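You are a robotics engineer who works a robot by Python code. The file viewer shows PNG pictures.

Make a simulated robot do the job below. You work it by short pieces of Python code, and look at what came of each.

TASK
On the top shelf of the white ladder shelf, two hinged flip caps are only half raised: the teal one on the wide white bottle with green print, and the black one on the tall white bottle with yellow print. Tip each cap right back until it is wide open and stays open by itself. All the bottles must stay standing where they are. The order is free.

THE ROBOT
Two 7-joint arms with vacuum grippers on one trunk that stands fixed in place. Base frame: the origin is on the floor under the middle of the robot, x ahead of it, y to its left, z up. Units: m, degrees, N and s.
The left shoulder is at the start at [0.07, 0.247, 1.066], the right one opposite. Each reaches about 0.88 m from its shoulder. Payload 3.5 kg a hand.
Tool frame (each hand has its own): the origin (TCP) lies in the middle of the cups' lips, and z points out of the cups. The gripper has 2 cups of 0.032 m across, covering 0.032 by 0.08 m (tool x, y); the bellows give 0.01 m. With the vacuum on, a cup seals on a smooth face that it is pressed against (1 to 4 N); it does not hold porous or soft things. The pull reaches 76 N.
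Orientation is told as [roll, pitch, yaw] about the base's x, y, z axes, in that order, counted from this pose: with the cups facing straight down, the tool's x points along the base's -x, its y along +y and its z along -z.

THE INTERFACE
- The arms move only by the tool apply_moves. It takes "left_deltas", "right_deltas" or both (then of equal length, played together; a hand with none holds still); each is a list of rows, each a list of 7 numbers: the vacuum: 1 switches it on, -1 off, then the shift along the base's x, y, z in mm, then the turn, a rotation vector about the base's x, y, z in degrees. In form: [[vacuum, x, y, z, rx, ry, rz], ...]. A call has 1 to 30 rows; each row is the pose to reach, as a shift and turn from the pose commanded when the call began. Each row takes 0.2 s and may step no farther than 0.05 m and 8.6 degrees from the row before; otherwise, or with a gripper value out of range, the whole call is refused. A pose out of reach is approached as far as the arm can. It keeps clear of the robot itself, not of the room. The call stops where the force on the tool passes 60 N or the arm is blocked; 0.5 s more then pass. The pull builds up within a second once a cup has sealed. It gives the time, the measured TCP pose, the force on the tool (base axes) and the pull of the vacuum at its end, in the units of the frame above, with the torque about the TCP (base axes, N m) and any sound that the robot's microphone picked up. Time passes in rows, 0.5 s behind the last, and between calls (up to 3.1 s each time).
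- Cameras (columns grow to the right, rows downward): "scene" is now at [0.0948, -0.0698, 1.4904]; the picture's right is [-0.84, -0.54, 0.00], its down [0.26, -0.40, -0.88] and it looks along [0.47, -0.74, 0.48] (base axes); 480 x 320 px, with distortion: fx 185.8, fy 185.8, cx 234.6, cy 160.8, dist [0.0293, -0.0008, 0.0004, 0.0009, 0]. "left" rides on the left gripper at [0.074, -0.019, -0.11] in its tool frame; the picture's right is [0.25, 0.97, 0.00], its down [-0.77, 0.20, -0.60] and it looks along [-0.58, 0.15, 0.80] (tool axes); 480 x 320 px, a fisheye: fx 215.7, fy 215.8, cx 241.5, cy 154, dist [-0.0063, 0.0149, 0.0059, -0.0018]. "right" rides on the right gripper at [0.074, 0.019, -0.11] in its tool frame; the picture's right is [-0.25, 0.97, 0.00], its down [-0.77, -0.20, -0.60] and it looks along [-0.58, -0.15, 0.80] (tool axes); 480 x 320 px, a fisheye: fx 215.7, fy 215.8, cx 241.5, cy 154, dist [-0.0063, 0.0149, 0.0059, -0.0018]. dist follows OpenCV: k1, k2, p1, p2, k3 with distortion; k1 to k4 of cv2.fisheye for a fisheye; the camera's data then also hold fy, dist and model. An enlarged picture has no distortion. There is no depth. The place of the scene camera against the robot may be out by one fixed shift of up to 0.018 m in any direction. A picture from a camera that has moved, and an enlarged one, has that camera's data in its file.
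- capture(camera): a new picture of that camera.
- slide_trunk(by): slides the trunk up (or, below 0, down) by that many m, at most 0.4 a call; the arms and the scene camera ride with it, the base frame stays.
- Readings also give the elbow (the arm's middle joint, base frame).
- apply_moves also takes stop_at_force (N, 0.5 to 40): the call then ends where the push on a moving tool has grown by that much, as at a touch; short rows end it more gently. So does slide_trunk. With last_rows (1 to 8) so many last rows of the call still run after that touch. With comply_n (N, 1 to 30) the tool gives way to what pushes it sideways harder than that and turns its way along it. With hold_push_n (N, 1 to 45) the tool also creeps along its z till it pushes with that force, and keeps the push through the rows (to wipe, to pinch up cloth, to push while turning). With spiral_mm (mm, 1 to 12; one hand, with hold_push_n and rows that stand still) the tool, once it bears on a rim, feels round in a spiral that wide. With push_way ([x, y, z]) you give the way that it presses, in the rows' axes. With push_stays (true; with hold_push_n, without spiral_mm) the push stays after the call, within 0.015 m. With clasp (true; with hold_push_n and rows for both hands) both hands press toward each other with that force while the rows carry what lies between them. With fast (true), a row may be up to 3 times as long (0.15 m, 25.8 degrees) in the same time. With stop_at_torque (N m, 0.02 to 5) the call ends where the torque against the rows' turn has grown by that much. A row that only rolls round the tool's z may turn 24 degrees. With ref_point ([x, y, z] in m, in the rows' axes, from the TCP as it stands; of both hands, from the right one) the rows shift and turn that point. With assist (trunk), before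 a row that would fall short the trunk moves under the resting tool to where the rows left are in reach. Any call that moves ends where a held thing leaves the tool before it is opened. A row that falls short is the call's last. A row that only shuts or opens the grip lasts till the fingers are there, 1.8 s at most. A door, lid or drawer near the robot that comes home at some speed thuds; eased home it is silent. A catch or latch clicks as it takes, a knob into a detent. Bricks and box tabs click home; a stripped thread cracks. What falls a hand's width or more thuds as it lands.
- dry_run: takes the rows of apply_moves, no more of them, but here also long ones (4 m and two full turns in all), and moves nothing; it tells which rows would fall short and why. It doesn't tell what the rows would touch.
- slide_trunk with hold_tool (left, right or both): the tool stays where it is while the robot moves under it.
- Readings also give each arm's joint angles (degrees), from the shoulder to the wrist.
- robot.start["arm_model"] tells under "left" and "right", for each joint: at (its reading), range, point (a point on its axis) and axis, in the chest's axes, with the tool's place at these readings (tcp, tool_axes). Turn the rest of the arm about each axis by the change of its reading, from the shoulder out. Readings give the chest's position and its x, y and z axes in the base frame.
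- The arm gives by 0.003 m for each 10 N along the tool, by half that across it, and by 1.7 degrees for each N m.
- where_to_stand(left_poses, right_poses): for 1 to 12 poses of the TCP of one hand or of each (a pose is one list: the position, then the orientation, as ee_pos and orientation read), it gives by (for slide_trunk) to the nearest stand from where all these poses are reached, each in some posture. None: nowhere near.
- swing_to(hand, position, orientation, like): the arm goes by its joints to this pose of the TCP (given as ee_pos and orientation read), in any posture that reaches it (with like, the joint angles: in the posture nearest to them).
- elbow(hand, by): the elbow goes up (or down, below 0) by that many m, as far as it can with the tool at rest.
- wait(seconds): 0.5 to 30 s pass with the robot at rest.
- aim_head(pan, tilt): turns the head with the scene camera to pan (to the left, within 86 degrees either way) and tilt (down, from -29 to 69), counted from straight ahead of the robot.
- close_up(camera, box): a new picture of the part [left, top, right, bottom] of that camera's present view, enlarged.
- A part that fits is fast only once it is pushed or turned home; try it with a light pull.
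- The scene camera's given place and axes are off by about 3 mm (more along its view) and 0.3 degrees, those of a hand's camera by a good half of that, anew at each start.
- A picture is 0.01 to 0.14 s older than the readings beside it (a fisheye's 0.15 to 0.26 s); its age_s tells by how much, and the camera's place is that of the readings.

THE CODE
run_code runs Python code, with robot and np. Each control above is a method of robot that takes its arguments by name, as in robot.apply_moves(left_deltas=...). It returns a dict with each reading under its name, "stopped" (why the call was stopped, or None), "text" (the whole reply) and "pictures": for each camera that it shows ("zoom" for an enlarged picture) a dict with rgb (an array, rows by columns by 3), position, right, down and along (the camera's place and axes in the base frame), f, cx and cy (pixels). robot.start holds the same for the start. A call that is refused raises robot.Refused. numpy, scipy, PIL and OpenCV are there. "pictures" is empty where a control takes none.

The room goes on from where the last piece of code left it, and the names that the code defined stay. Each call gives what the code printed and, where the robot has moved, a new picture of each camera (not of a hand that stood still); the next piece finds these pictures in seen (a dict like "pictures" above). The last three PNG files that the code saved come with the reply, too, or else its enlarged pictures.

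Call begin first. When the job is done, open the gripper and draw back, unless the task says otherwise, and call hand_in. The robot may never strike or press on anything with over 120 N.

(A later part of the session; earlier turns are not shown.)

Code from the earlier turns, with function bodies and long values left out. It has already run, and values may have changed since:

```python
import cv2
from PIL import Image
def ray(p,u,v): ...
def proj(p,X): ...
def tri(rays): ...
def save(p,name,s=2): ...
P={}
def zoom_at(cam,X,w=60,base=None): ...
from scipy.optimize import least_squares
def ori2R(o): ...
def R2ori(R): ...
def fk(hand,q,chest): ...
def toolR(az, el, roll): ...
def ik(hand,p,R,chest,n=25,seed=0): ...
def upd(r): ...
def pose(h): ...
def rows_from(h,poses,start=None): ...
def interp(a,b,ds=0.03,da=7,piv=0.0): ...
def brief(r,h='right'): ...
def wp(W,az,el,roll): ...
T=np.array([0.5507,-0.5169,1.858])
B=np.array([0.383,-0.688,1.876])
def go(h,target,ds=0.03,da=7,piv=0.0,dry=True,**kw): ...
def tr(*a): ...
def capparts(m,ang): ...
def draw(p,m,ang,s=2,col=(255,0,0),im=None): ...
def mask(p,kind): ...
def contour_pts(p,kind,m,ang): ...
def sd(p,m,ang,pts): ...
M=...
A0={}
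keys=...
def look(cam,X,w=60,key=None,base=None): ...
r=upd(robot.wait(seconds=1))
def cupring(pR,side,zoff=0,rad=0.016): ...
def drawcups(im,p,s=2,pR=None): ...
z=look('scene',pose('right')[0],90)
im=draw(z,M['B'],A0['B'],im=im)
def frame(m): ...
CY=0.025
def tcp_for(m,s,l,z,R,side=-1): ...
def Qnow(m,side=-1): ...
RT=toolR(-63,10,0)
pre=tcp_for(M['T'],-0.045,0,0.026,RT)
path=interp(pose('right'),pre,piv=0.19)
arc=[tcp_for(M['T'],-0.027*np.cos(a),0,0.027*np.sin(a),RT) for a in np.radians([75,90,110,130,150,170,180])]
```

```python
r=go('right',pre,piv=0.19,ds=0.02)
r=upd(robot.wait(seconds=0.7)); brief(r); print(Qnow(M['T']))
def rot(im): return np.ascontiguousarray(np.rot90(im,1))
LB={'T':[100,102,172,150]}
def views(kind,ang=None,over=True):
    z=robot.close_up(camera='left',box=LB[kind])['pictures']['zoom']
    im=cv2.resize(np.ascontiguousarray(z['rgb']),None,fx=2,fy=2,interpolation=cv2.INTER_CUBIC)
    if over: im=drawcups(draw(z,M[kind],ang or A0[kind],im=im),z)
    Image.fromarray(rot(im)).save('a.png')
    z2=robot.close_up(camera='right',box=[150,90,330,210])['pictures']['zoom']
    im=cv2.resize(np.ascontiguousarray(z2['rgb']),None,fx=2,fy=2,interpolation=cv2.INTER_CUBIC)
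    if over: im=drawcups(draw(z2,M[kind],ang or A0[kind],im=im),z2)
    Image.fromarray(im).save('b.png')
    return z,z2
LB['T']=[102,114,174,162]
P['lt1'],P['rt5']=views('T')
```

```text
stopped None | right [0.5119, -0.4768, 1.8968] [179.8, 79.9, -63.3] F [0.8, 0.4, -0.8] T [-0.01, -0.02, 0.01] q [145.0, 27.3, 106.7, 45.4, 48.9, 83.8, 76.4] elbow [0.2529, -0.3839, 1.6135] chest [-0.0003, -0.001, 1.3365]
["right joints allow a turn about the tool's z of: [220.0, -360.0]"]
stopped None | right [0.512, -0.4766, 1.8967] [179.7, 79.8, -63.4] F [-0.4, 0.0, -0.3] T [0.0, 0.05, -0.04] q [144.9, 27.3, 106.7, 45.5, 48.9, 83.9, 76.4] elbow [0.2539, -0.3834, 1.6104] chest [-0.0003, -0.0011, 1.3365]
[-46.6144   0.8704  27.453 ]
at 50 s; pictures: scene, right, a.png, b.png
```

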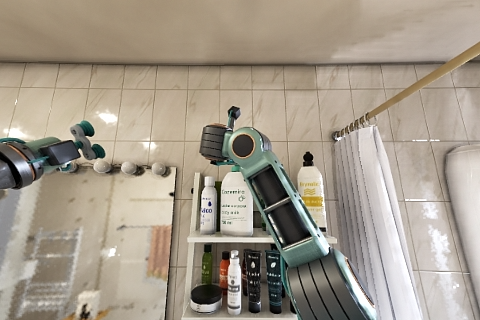

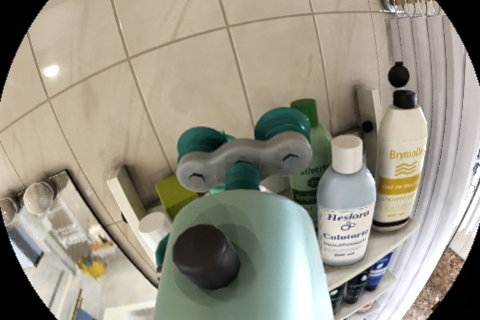

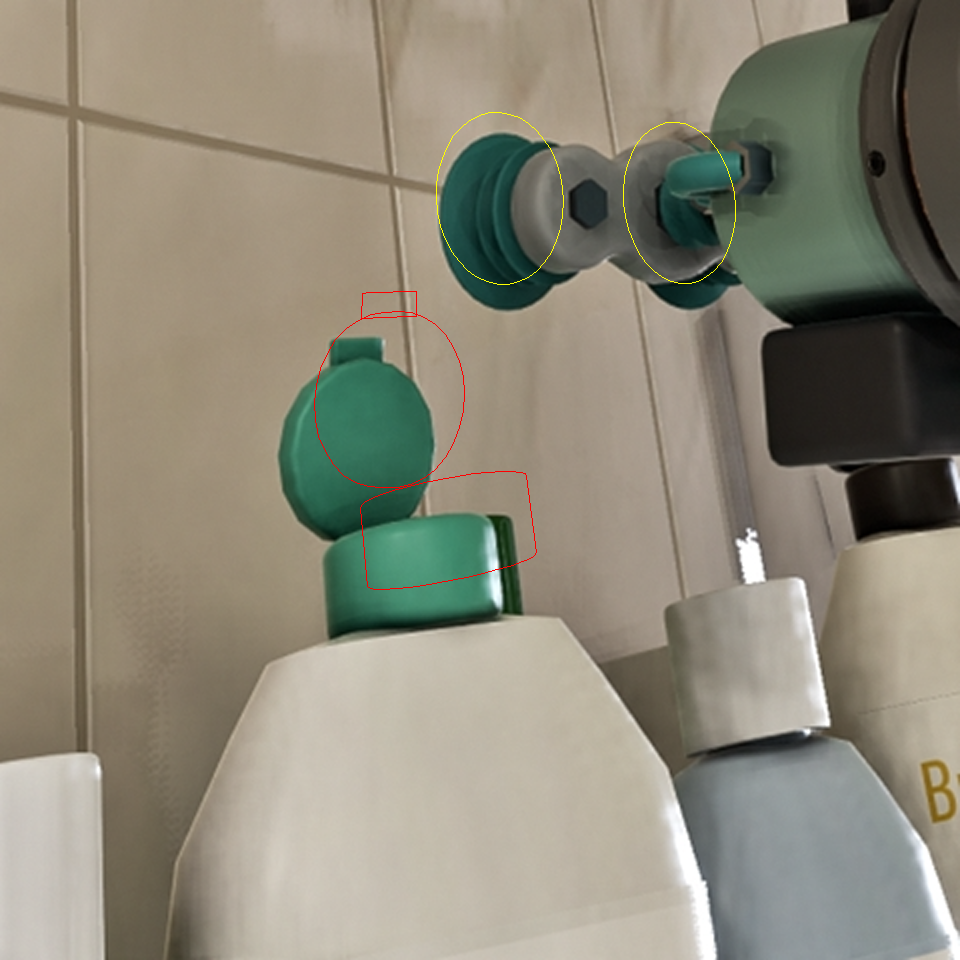

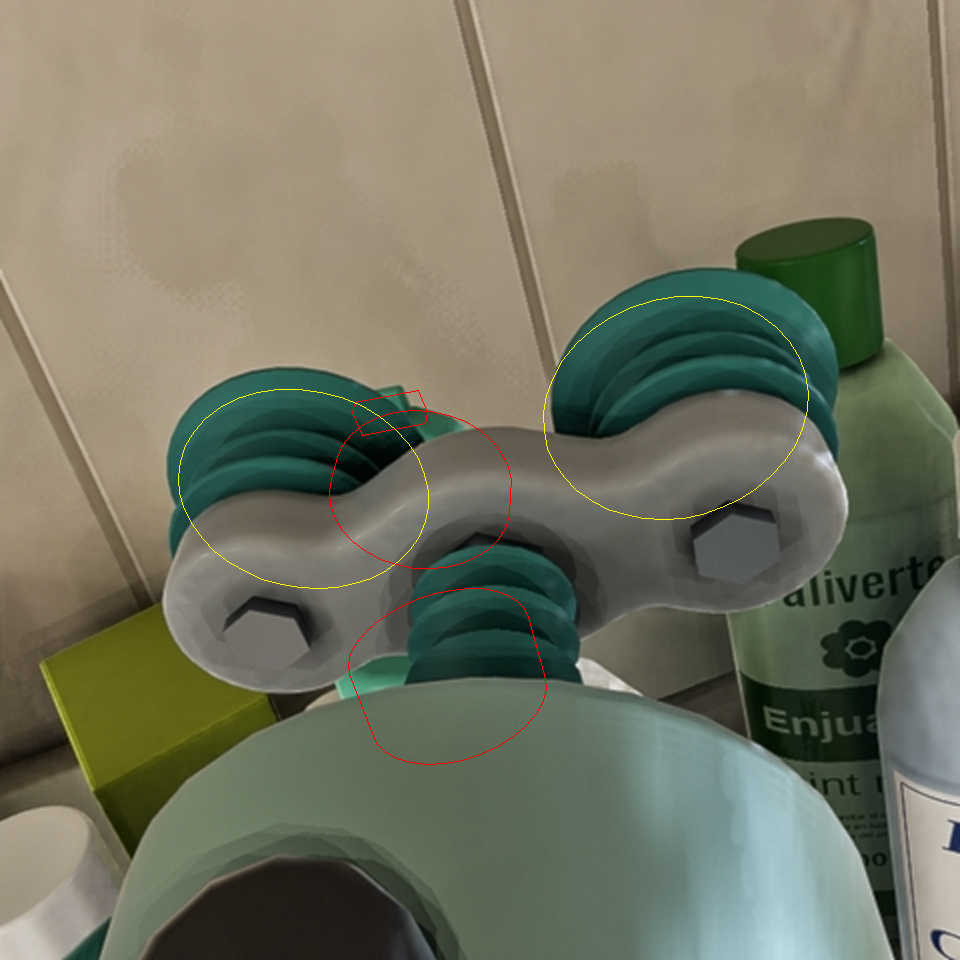

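```python
z=P['rt5']; pR=pose('right')
hsv=cv2.cvtColor(np.ascontiguousarray(z['rgb']),cv2.COLOR_RGB2HSV)
mk_=((hsv[...,0]>68)&(hsv[...,0]<100)&(hsv[...,1]>70)).astype(np.uint8)
cs,_=cv2.findContours(mk_,cv2.RETR_EXTERNAL,cv2.CHAIN_APPROX_NONE)
pts=np.concatenate([c[:,0] for c in cs if len(c)>100]).astype(float)
# keep only outer rim arcs
def keep(pts,x0,x1):
    out=[]
    for x in range(x0,x1):
        ys=pts[pts[:,0]==x][:,1]
        if len(ys): out.append([x,ys.min()-0.5])
    return np.array(out)
arcL=keep(pts,85,178);arcR=np.r_[keep(pts,278,362),keep(pts,402,417)]
def ringd(cam,ring,pts):
    h=proj(cam,ring)[:-1]; e=np.roll(h,-1,0)-h; n=np.stack([e[:,1],-e[:,0]],1); n/=np.linalg.norm(n,axis=1)[:,None]
    if ((h.mean(0)-h[0])@n[0])>0: n=-n
    return ((pts[:,None,:]-h[None])*n[None]).sum(2).max(1)
def shifted(cam,off):
    c=dict(cam);c['position']=np.array(cam['position'])+off[0]*np.array(cam['right'])+off[1]*np.array(cam['down'])+off[2]*np.array(cam['along']);return c
for rad in [0.016,0.0164]:
    f=lambda x: np.r_[ringd(shifted(z,x/1000),cupring(pR,-1,rad=rad),arcL),ringd(shifted(z,x/1000),cupring(pR,1,rad=rad),arcR)]
    s=least_squares(f,np.zeros(3),loss='soft_l1'); print(rad,s.x,np.abs(s.fun).mean())
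OFF=s.x/1000
M0={k:dict(v) for k,v in M.items()}
for kind,ks in [('T',['rt1','rt3']),('B',['rb2','rb3'])]:
    m0=M0[kind]; cp={k:contour_pts(P[k],kind,m0,80) for k in ks}
    def mk(x):
        m=dict(m0);m['c']=list(np.array(m0['c'])+x[:3]/1000);m['az']=m0['az']+x[3]
        for i,k in enumerate(keys): m[k]=m0[k]+x[5+i]/1000
        return m,80+x[4]
    f=lambda x: np.r_[np.concatenate([sd(shifted(P[k],OFF),*mk(x),cp[k]) for k in ks]),x*0.3]
    s2=least_squares(f,np.zeros(13),loss='soft_l1')
    M[kind],A0[kind]=mk(s2.x); print(kind,{k:np.round(v,4) for k,v in M[kind].items()},A0[kind],np.median(abs(s2.fun)))
print('T spout',tri([ray(shifted(P[k],OFF),u/2-.25,v/2-.25) for k,u,v in [('rt1',338,584),('rt3',354,592)]]))
print('B spout',tri([ray(shifted(P[k],OFF),u/2-.25,v/2-.25) for k,u,v in [('rb2',381,564),('rb3',329,585)]]))
zz=shifted(z,OFF);Image.fromarray(drawcups(draw(zz,M['T'],A0['T']),zz)).save('b.png')
zl=P['lt1'];Image.fromarray(rot(drawcups(draw(zl,M['T'],A0['T']),zl))).save('a.png')
print(Qnow(M['T']))
```

```text
0.016 [-1.0096  1.576   7.4704] 0.4058335605586641
0.0164 [-1.0986  1.2926  6.8723] 0.27796633876085003
T {'c': array([ 0.5526, -0.497 ,  1.8463]), 'az': np.float64(-67.3396), 'r': np.float64(0.0164), 'h': np.float64(0.0134), 'hs': np.float64(0.0176), 'hz': np.float64(0.0031), 'rl': np.float64(0.0162), 'w0': np.float64(0.0), 't': np.float64(0.0059), 'L': np.float64(0.0377), 'tw': np.float64(0.0024)} 77.37086878196821 0.6821173117648043
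B {'c': array([ 0.3877, -0.6685,  1.8685]), 'az': np.float64(-75.0658), 'r': np.float64(0.0152), 'h': np.float64(0.0167), 'hs': np.float64(0.0142), 'hz': np.float64(0.0041), 'rl': np.float64(0.0153), 'w0': np.float64(0.0), 't': np.float64(0.0051), 'L': np.float64(0.0332), 'tw': np.float64(0.0022)} 80.29764042197853 0.8068435320824097
T spout (array([ 0.5529, -0.4972,  1.851 ]), [4.673423463832409e-05, 4.673423463819569e-05])
B spout (array([ 0.3871, -0.6676,  1.8719]), [0.0001598473714375575, 0.00015984737143722754])
[-51.1027  -4.4839  31.491 ]
at 50 s; pictures: b.png, a.png
```

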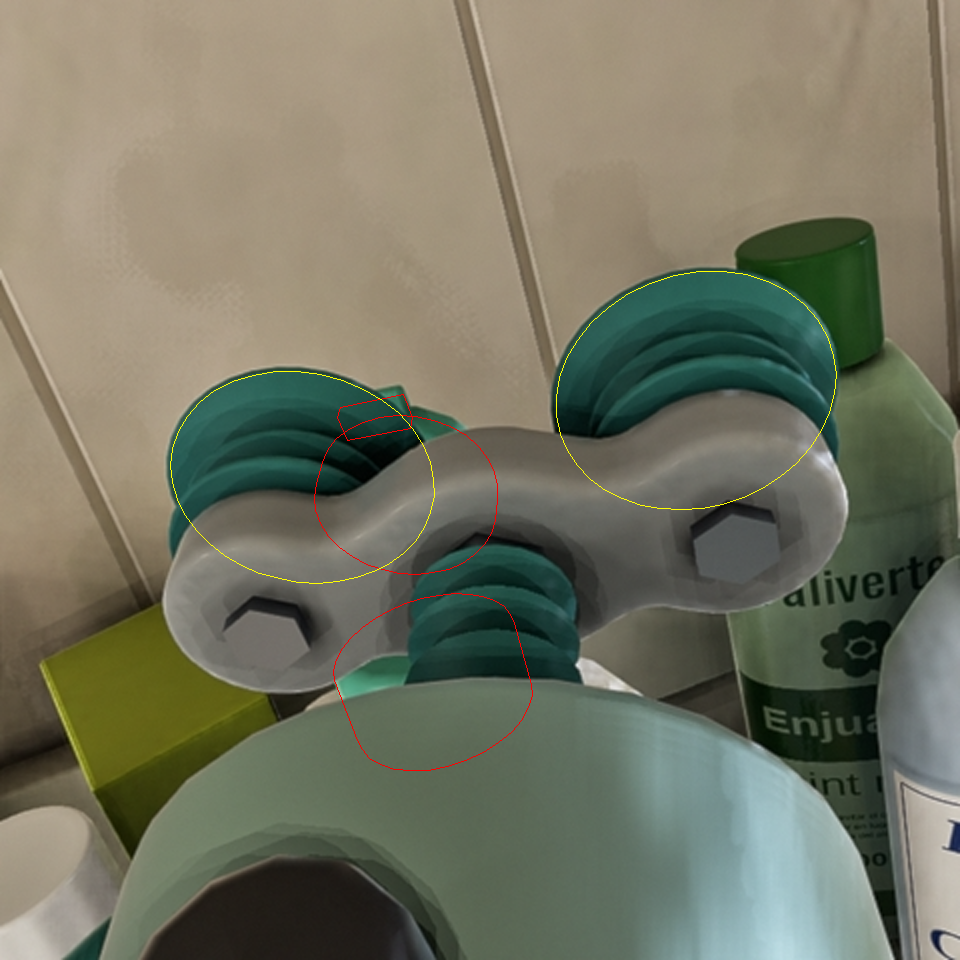

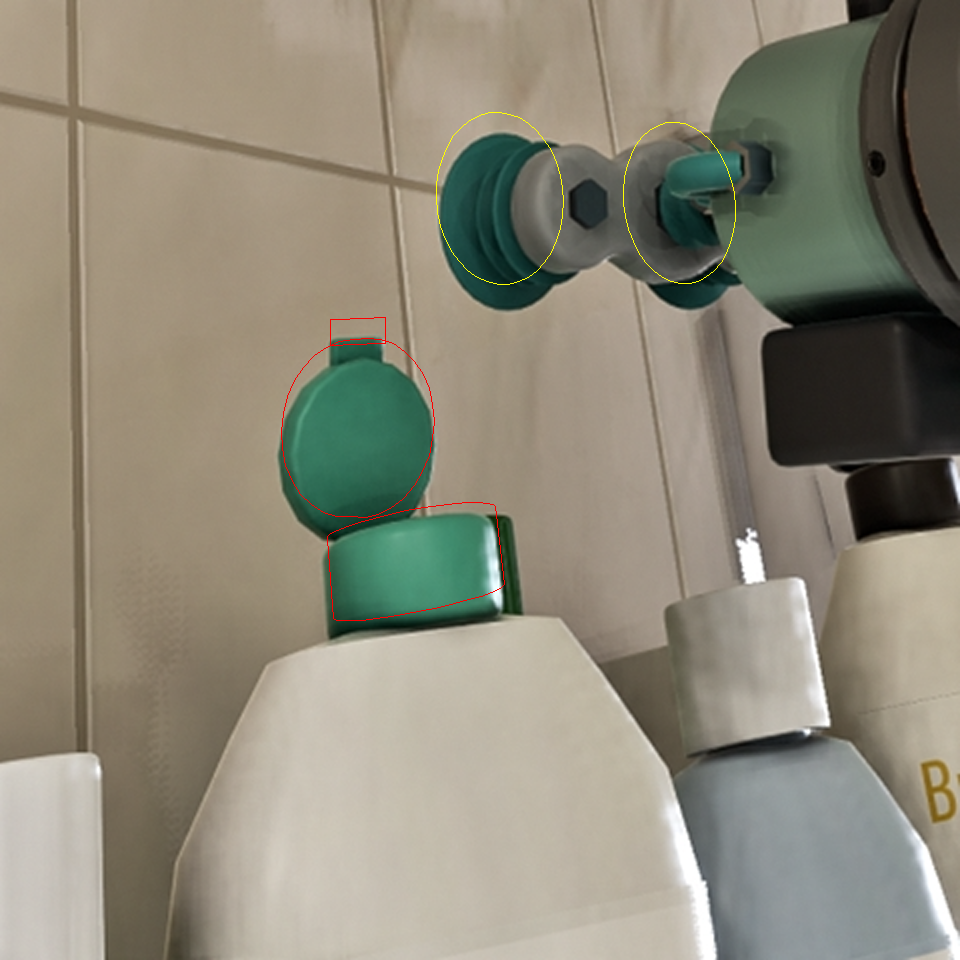

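```python
CY=0.024
LOFF=np.array([0.004,0,0])
def views(kind,ang=None,over=True,name='a.png',right=False):
    z=robot.close_up(camera='left',box=LB[kind])['pictures']['zoom']; z=shifted(z,LOFF)
    im=cv2.resize(np.ascontiguousarray(z['rgb']),None,fx=2,fy=2,interpolation=cv2.INTER_CUBIC)
    if over: im=drawcups(draw(z,M[kind],ang or A0[kind],im=im),z)
    Image.fromarray(rot(im)).save(name)
    return z
def shift_of(z0,z1,box):
    # box in the rotated, doubled picture; gives shift in px of that picture
    g=lambda z:cv2.cvtColor(rot(cv2.resize(np.ascontiguousarray(z['rgb']),None,fx=2,fy=2,interpolation=cv2.INTER_CUBIC)),cv2.COLOR_RGB2GRAY)
    a,b=g(z0),g(z1);l,t,r_,bt=box;m=40
    l2,t2=max(l-m,0),max(t-m,0)
    res=cv2.matchTemplate(b[t2:bt+m,l2:r_+m],a[t:bt,l:r_],cv2.TM_CCOEFF_NORMED)
    _,mx,_,loc=cv2.minMaxLoc(res); return (loc[0]+l2-l,loc[1]+t2-t,round(mx,2))
def push(kind,pts,R,step=0.0015,f=3):
    m=M[kind]; path=[];a=pose('right')
    for (s,l,z) in pts:
        b=tcp_for(m,s/1000,l/1000,z/1000,R); path+=interp(a,b,ds=step,da=1.5); a=b
    assert len(path)<=30,len(path)
    r=upd(robot.apply_moves(right_deltas=rows_from('right',path),stop_at_force=f))
    if r['stopped']: print('STOPPED',r['stopped'])
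    ex=[l for l in r['text'].split('\n') if not l.startswith(('left_','right_','chest','clock','trunk travel','head pan','right joints allow'))]
    if ex: print(ex)
    r=upd(robot.wait(seconds=1.0))
    q=Qnow(m);print('Q',q.round(1),'ang',round(np.degrees(np.arctan2(q[2],-q[0])),1),'F',r['right_wrist_force'],'T',r['right_torque'],'q',r['right_joint angles'],'ori',r['right_orientation'])
    return r
def arcpts(a0,a1,rho=27,n=None):
    n=n or max(1,int(abs(a1-a0)/5))
    return [(-rho*np.cos(a),0,rho*np.sin(a)) for a in np.radians(np.linspace(a0,a1,n+1)[1:])]
BOX={'T':{'bottle':(200,590,400,800),'wall':(45,50,150,180)}}
def chk(kind,z0,z1): print({k:shift_of(z0,z1,b) for k,b in BOX[kind].items()})
push('T',[(-14,0,27)],RT,step=0.004)
zT0=views('T',name='a.png'); chk('T',P['lt1'],zT0)
push('T',[(0,0,27)],RT,step=0.001)
z=views('T',90,name='b.png'); chk('T',zT0,z)
```

```text
Q [-12.2   0.6  27.6] ang 66.1 F [0.3, 0.5, 0.0] T [-0.01, 0.01, 0.02] q [145.2, 28.2, 100.5, 41.0, 42.4, 76.8, 73.7] ori [179.6, 79.9, -63.4]
{'bottle': (-1, 0, 1.0), 'wall': (-1, 0, 0.99)}
Q [ 0.4  0.  25.9] ang 90.8 F [-0.4, 0.1, -0.5] T [-0.02, 0.01, 0.0] q [145.3, 28.5, 99.3, 39.5, 40.5, 74.9, 72.9] ori [-177.7, 80.1, -60.9]
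{'bottle': (0, 0, 1.0), 'wall': (0, 0, 1.0)}
at 57 s; pictures: scene, right, a.png, b.png
```

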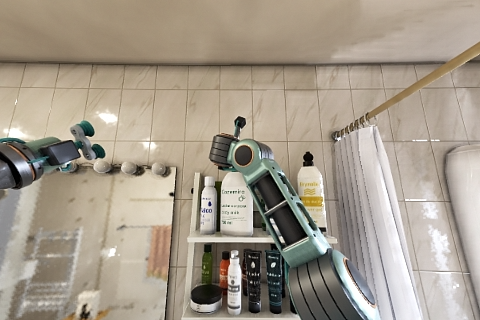

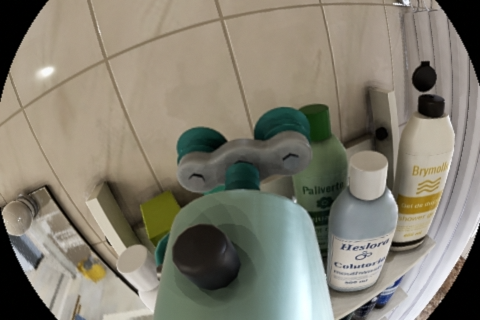

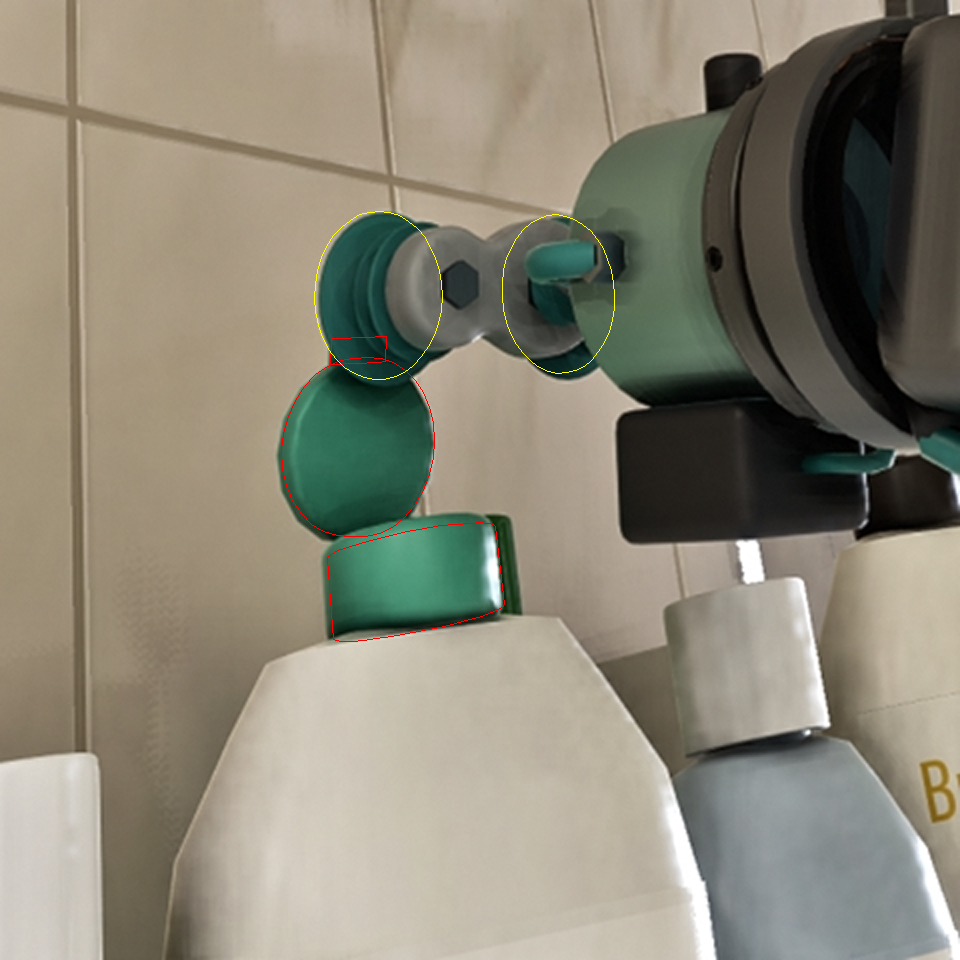

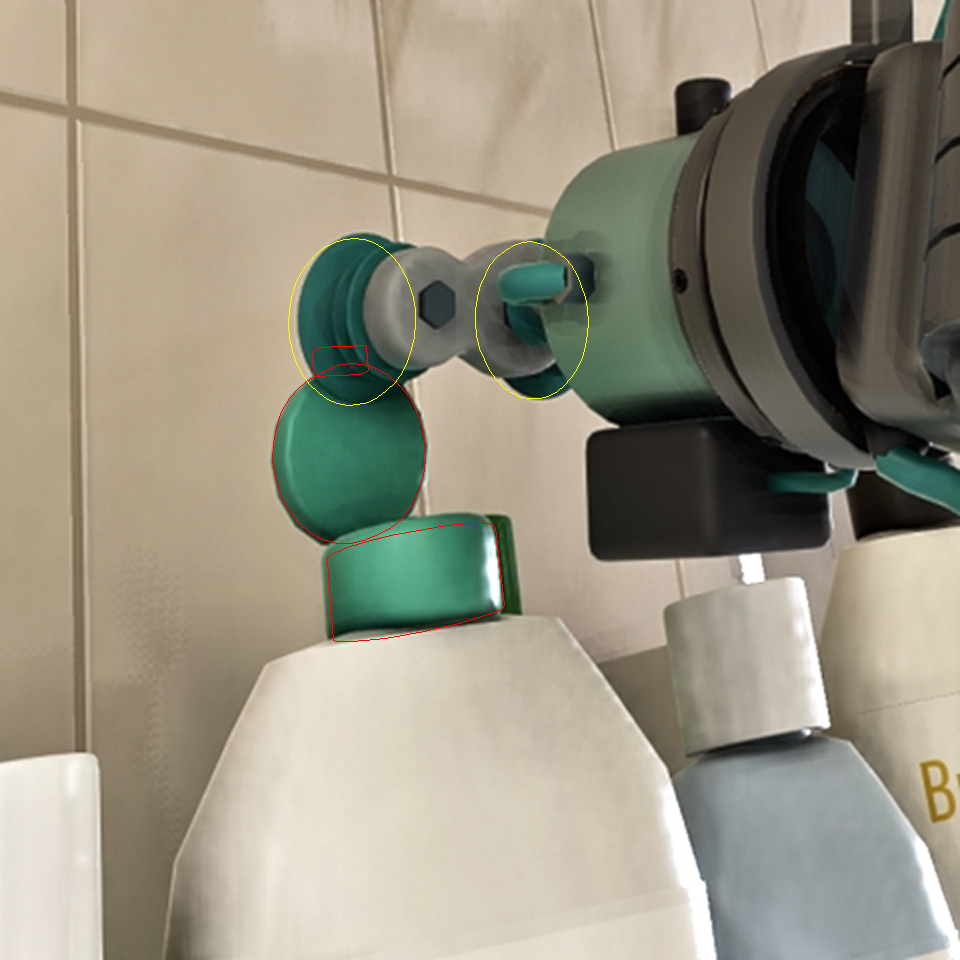

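```python
push('T',arcpts(90,108,26),RT,step=0.001)
z=views('T',108,name='a.png'); chk('T',zT0,z)
s=shift_of(zT0,z,BOX['T']['bottle'])
if abs(s[0])<6:
    push('T',arcpts(108,125,26),RT,step=0.001)
    z=views('T',125,name='b.png'); chk('T',zT0,z)
```

```text
Q [ 8.8  0.2 24.3] ang 110.0 F [0.2, -0.4, 0.1] T [-0.01, -0.04, 0.0] q [145.3, 28.9, 98.6, 39.0, 39.8, 73.3, 72.1] ori [179.8, 80.0, -63.0]
{'bottle': (0, 0, 1.0), 'wall': (0, 0, 0.99)}
Q [12.8  0.1 22.1] ang 120.0 F [0.9, -0.1, -0.9] T [-0.02, -0.02, 0.0] q [145.1, 29.3, 98.1, 39.3, 39.5, 73.4, 72.3] ori [179.6, 79.9, -63.6]
{'bottle': (0, 0, 1.0), 'wall': (0, 0, 0.99)}
at 64 s; pictures: scene, right, a.png, b.png
```

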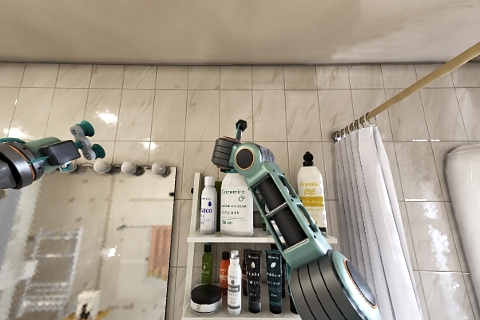

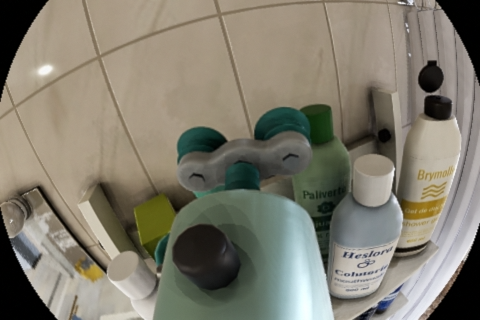

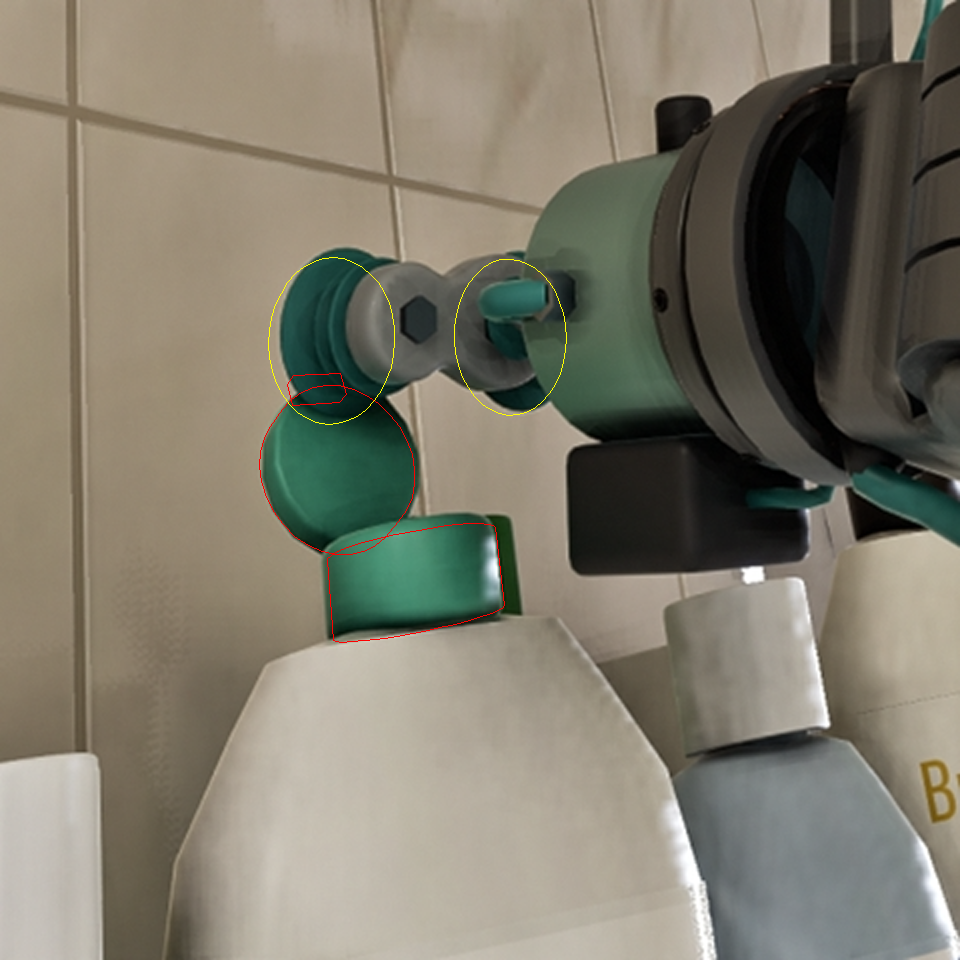

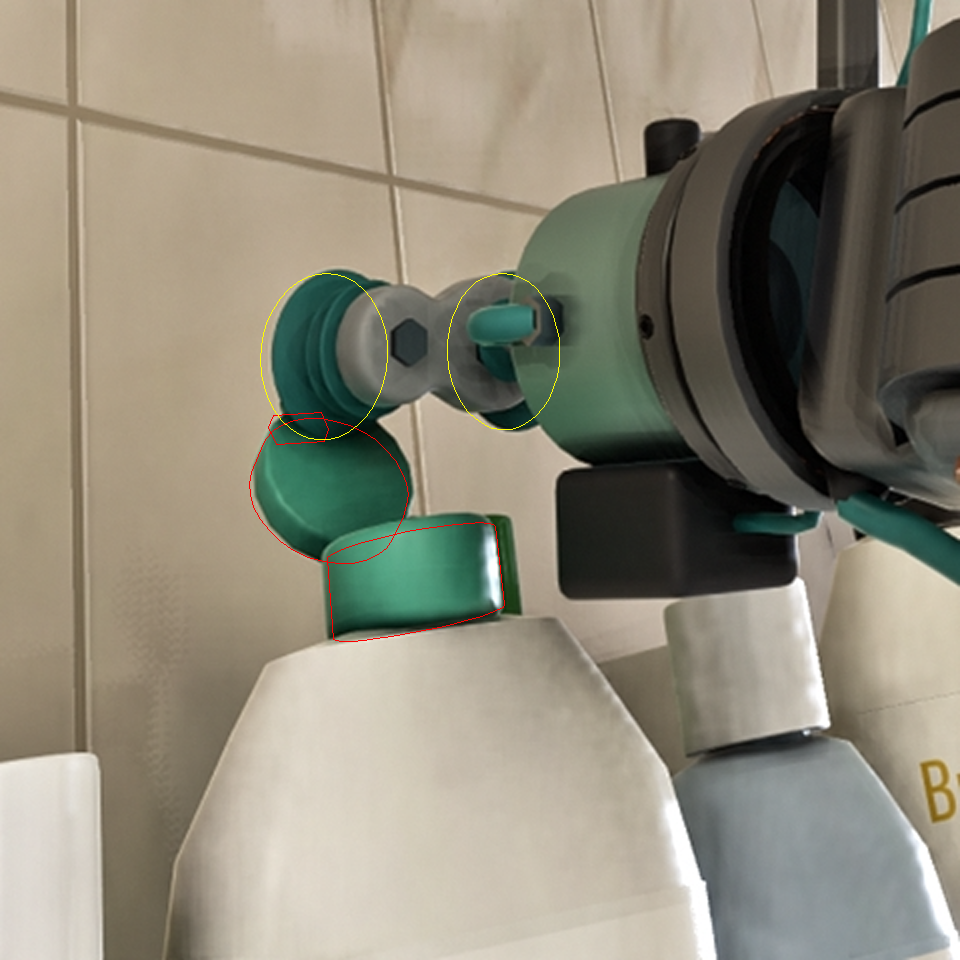

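```python
for el in [6,4,2,0.5]:
    R=toolR(-63,el,0)
    arc=[tcp_for(M['T'],-0.025*np.cos(a),0,0.025*np.sin(a),R) for a in np.radians([130,140,150,160,170,180])]
    print(el,robot.dry_run(right_deltas=rows_from('right',arc))['text'])
RT2=toolR(-63,6,0)
push('T',arcpts(121,135,25,n=4),RT2,step=0.0015)
z=views('T',135,name='a.png'); chk('T',zT0,z)
```

```text
6 every row is in reach
4 every row is in reach
2 every row is in reach
0.5 every row is in reach
Q [17.9 -0.8 18.7] ang 133.8 F [0.6, -0.5, 0.1] T [0.02, -0.01, -0.01] q [145.1, 26.6, 101.0, 32.6, 39.5, 72.9, 69.9] ori [-178.9, 84.0, -61.7]
{'bottle': (0, 0, 1.0), 'wall': (0, 0, 0.99)}
at 67 s; pictures: scene, right, a.png
```

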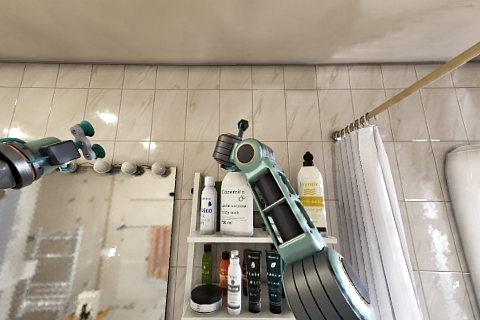

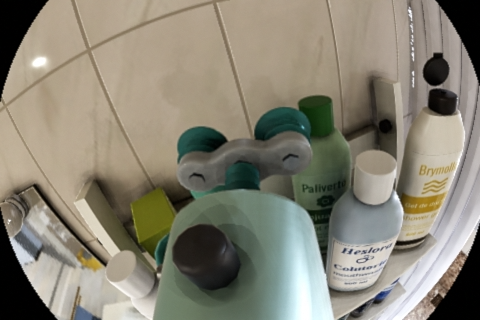

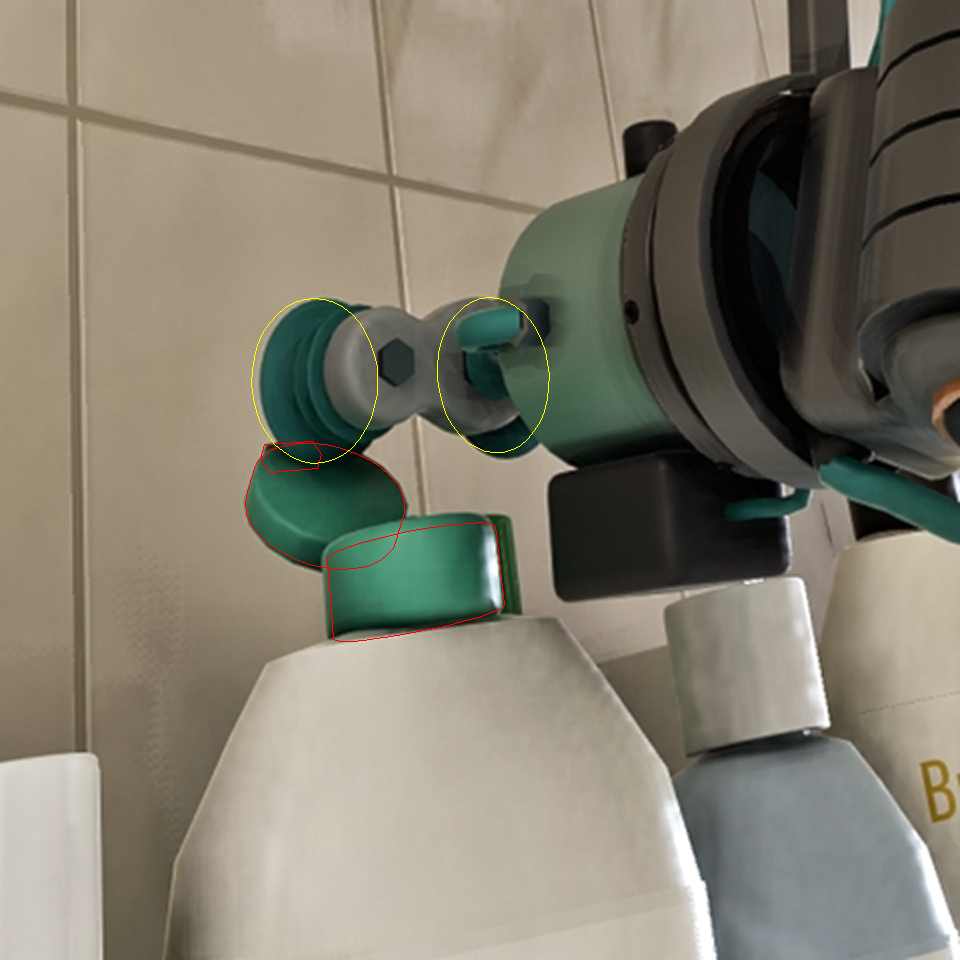

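```python
RT3=toolR(-63,3,0)
push('T',arcpts(135,143,25,n=3),RT3,step=0.001,f=2)
z=views('T',143,name='a.png'); chk('T',zT0,z)
s=shift_of(zT0,z,BOX['T']['bottle'])
if abs(s[0])<3 and abs(s[1])<3:
    push('T',arcpts(143,151,25,n=2),RT3,step=0.001,f=2)
    z=views('T',151,name='b.png'); chk('T',zT0,z)
```

```text
Q [20.2  1.4 13.5] ang 146.2 F [0.5, 0.7, 0.0] T [-0.01, 0.01, 0.01] q [145.2, 23.6, 102.6, 25.9, 37.8, 72.5, 66.7] ori [-179.6, 87.2, -62.7]
{'bottle': (0, 0, 1.0), 'wall': (0, 0, 0.99)}
Q [22.7 -0.9 12.2] ang 151.8 F [0.4, -0.8, -0.4] T [-0.04, -0.01, -0.02] q [145.2, 24.1, 102.6, 26.4, 38.1, 72.5, 67.0] ori [-179.5, 87.2, -62.4]
{'bottle': (0, 0, 1.0), 'wall': (0, 0, 1.0)}
at 73 s; pictures: scene, right, a.png, b.png
```

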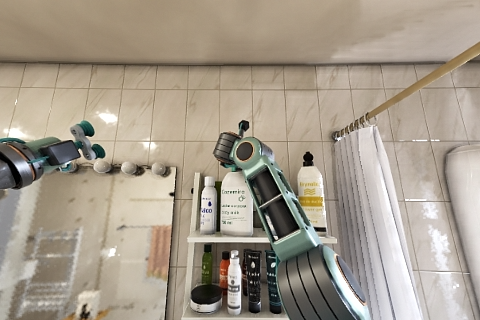

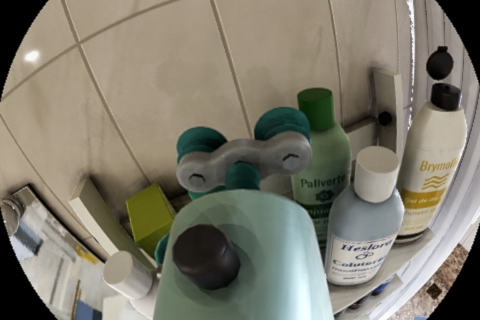

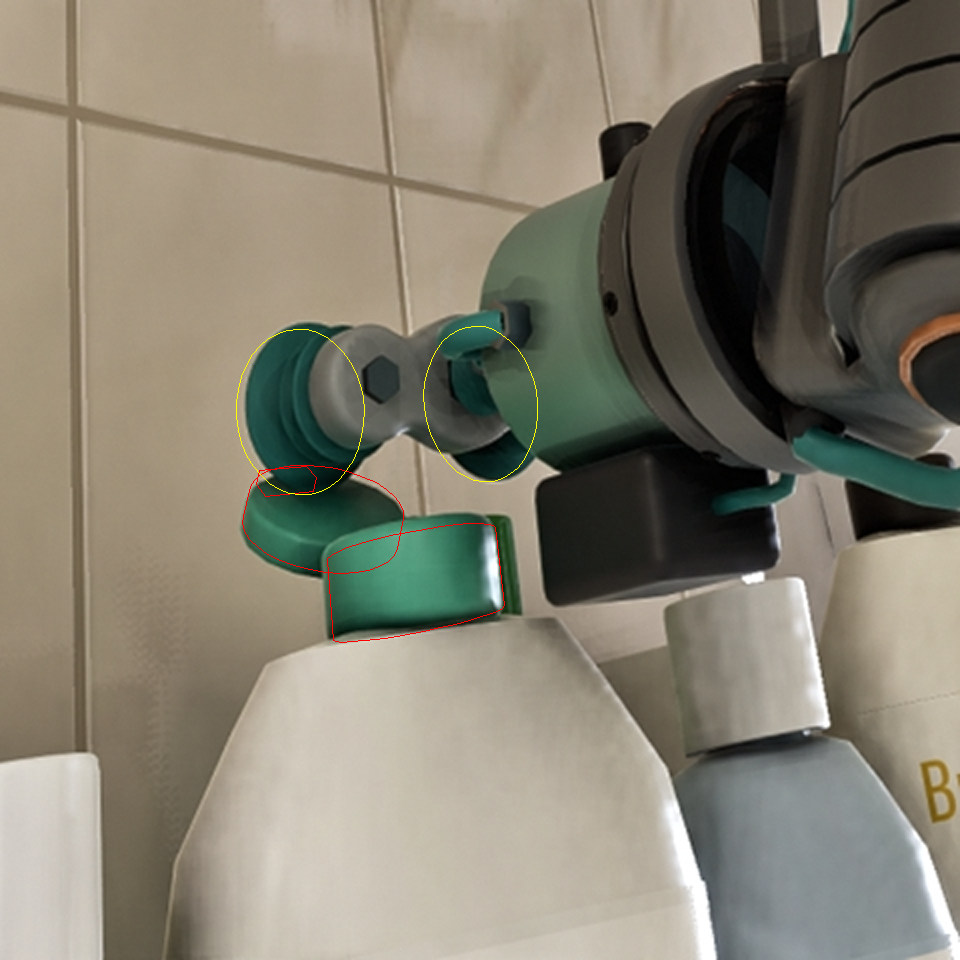

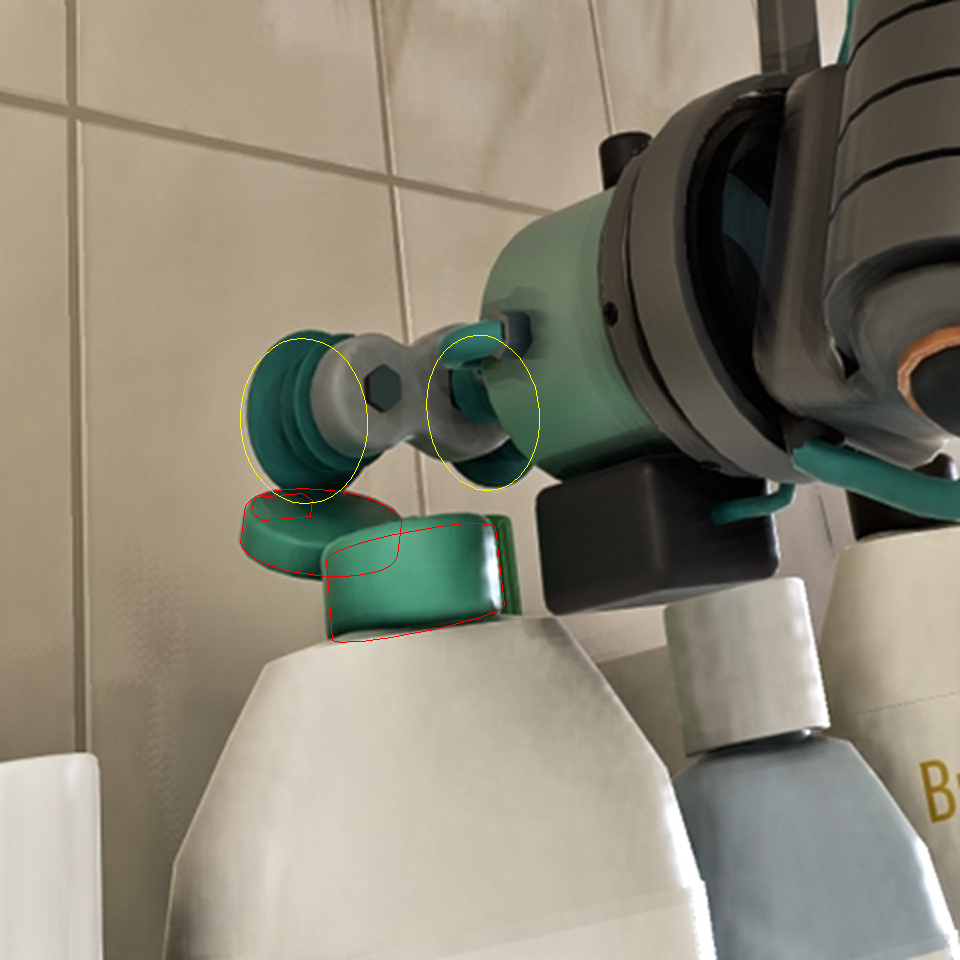

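```python
RT4=toolR(-57,0.5,0)
push('T',[(20,0,11.5)],RT4,step=0.001,f=2)
z=views('T',153,name='a.png'); chk('T',zT0,z)
push('T',arcpts(152,160,22,n=2),RT4,step=0.001,f=2)
z=views('T',160,name='a.png'); chk('T',zT0,z)
s=shift_of(zT0,z,BOX['T']['bottle'])
if abs(s[0])<3 and abs(s[1])<3:
    push('T',arcpts(160,167,22,n=2),RT4,step=0.001,f=2)
    z=views('T',167,name='b.png'); chk('T',zT0,z)
```

```text
Q [21.4  0.8 11. ] ang 152.8 F [-0.9, 0.0, 0.0] T [0.02, 0.0, 0.02] q [145.7, 25.0, 107.8, 26.2, 41.7, 69.9, 66.2] ori [173.2, 89.0, -63.9]
{'bottle': (0, 0, 1.0), 'wall': (0, 0, 0.99)}
Q [19.1 -1.8  6.8] ang 160.4 F [-0.7, -1.2, 0.6] T [0.04, -0.01, -0.01] q [145.6, 25.6, 108.6, 27.6, 43.7, 71.1, 67.7] ori [158.1, 89.5, -79.1]
{'bottle': (-2, 2, 1.0), 'wall': (-2, 1, 0.99)}
STOPPED stopped in row 5 (right hand): the force on the tool changed by as much as was asked; the commanded pose now lies on the row's line, as far along as the tool got
["stopped in row 5 (right hand): the force on the tool changed by as much as was asked; the commanded pose now lies on the row's line, as far along as the tool got"]
Q [21.6 -0.6  6.8] ang 162.4 F [-1.1, 0.0, 2.6] T [0.04, -0.06, -0.01] q [145.2, 26.1, 108.9, 28.0, 43.7, 70.7, 68.3] ori [-126.6, 89.5, -3.2]
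{'bottle': (-12, 4, 1.0), 'wall': (-2, 2, 0.99)}
at 81 s; pictures: scene, right, a.png, b.png
```

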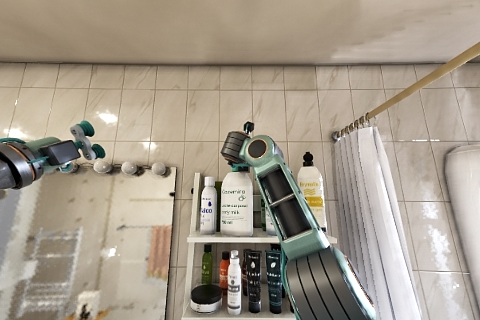

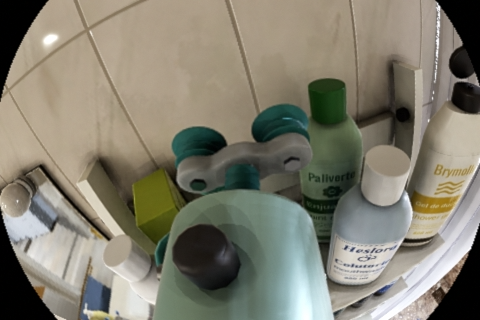

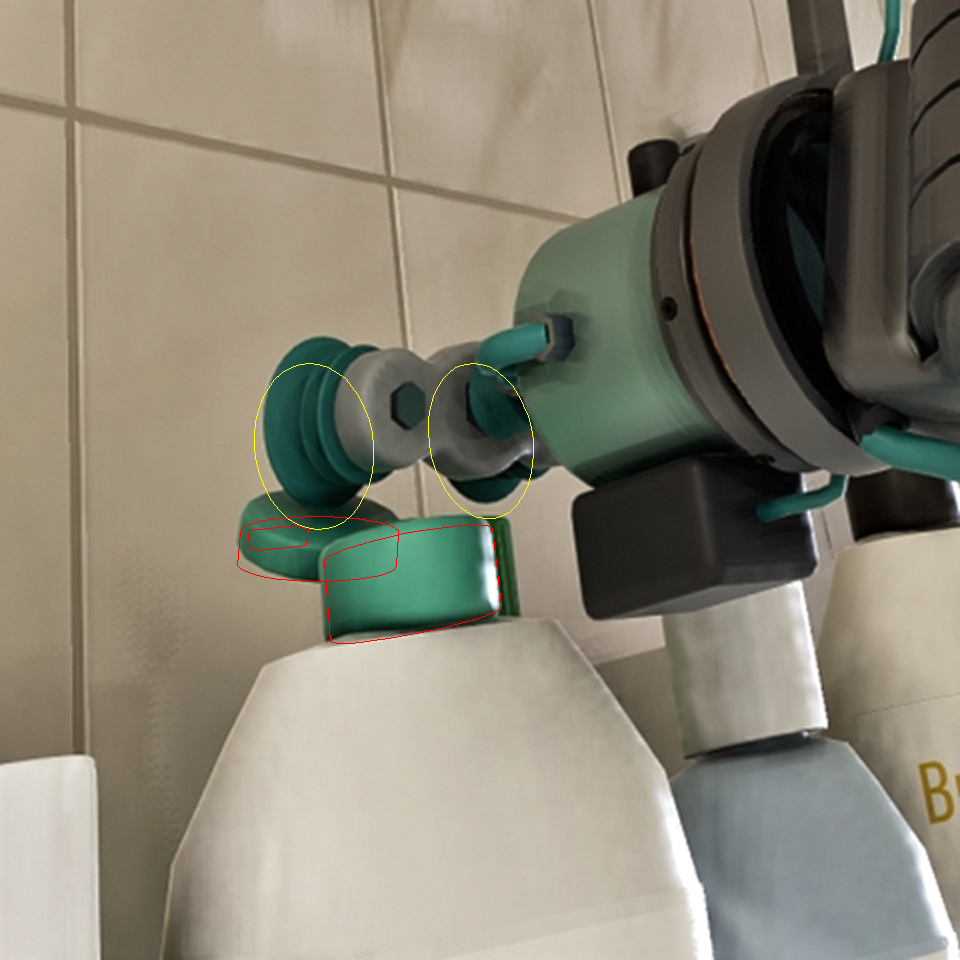

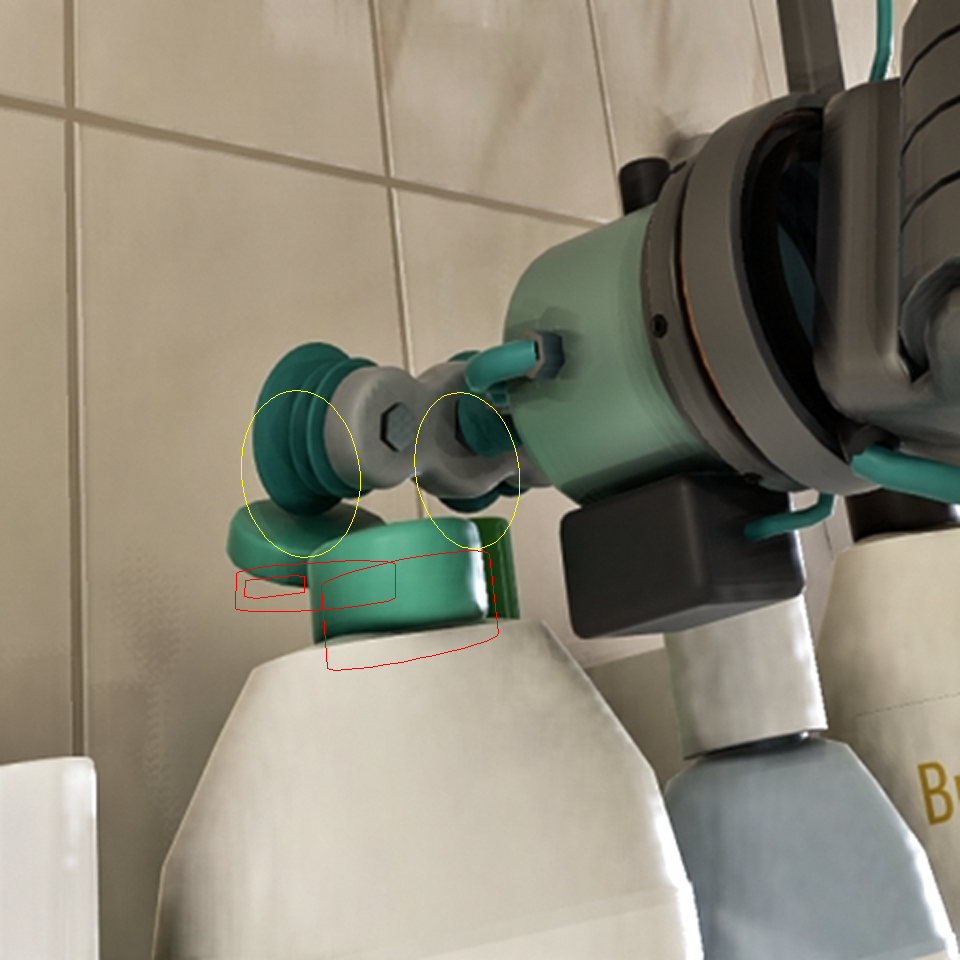

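```python
push('T',[(19.5,0,10),(18,0,15)],RT4,step=0.0007,f=6)
z=views('T',150,name='a.png'); chk('T',zT0,z)
push('T',[(10,0,26),(-25,0,32)],toolR(-57,8,0),step=0.003,f=3)
z=views('T',150,name='b.png'); chk('T',zT0,z)
```

```text
Q [19.1  1.5 14.9] ang 141.9 F [0.3, -0.4, 0.0] T [-0.02, 0.0, 0.0] q [146.1, 23.6, 108.1, 23.6, 40.2, 69.6, 64.4] ori [168.4, 89.6, -68.7]
{'bottle': (0, 0, 1.0), 'wall': (0, 0, 1.0)}
Q [-24.9   1.4  31.8] ang 52.0 F [-0.4, 0.2, -0.4] T [0.0, 0.01, -0.02] q [145.5, 27.9, 107.5, 40.5, 46.9, 75.3, 73.2] ori [178.1, 81.9, -58.9]
{'bottle': (0, 0, 1.0), 'wall': (0, 0, 0.99)}
at 90 s; pictures: scene, right, a.png, b.png
```

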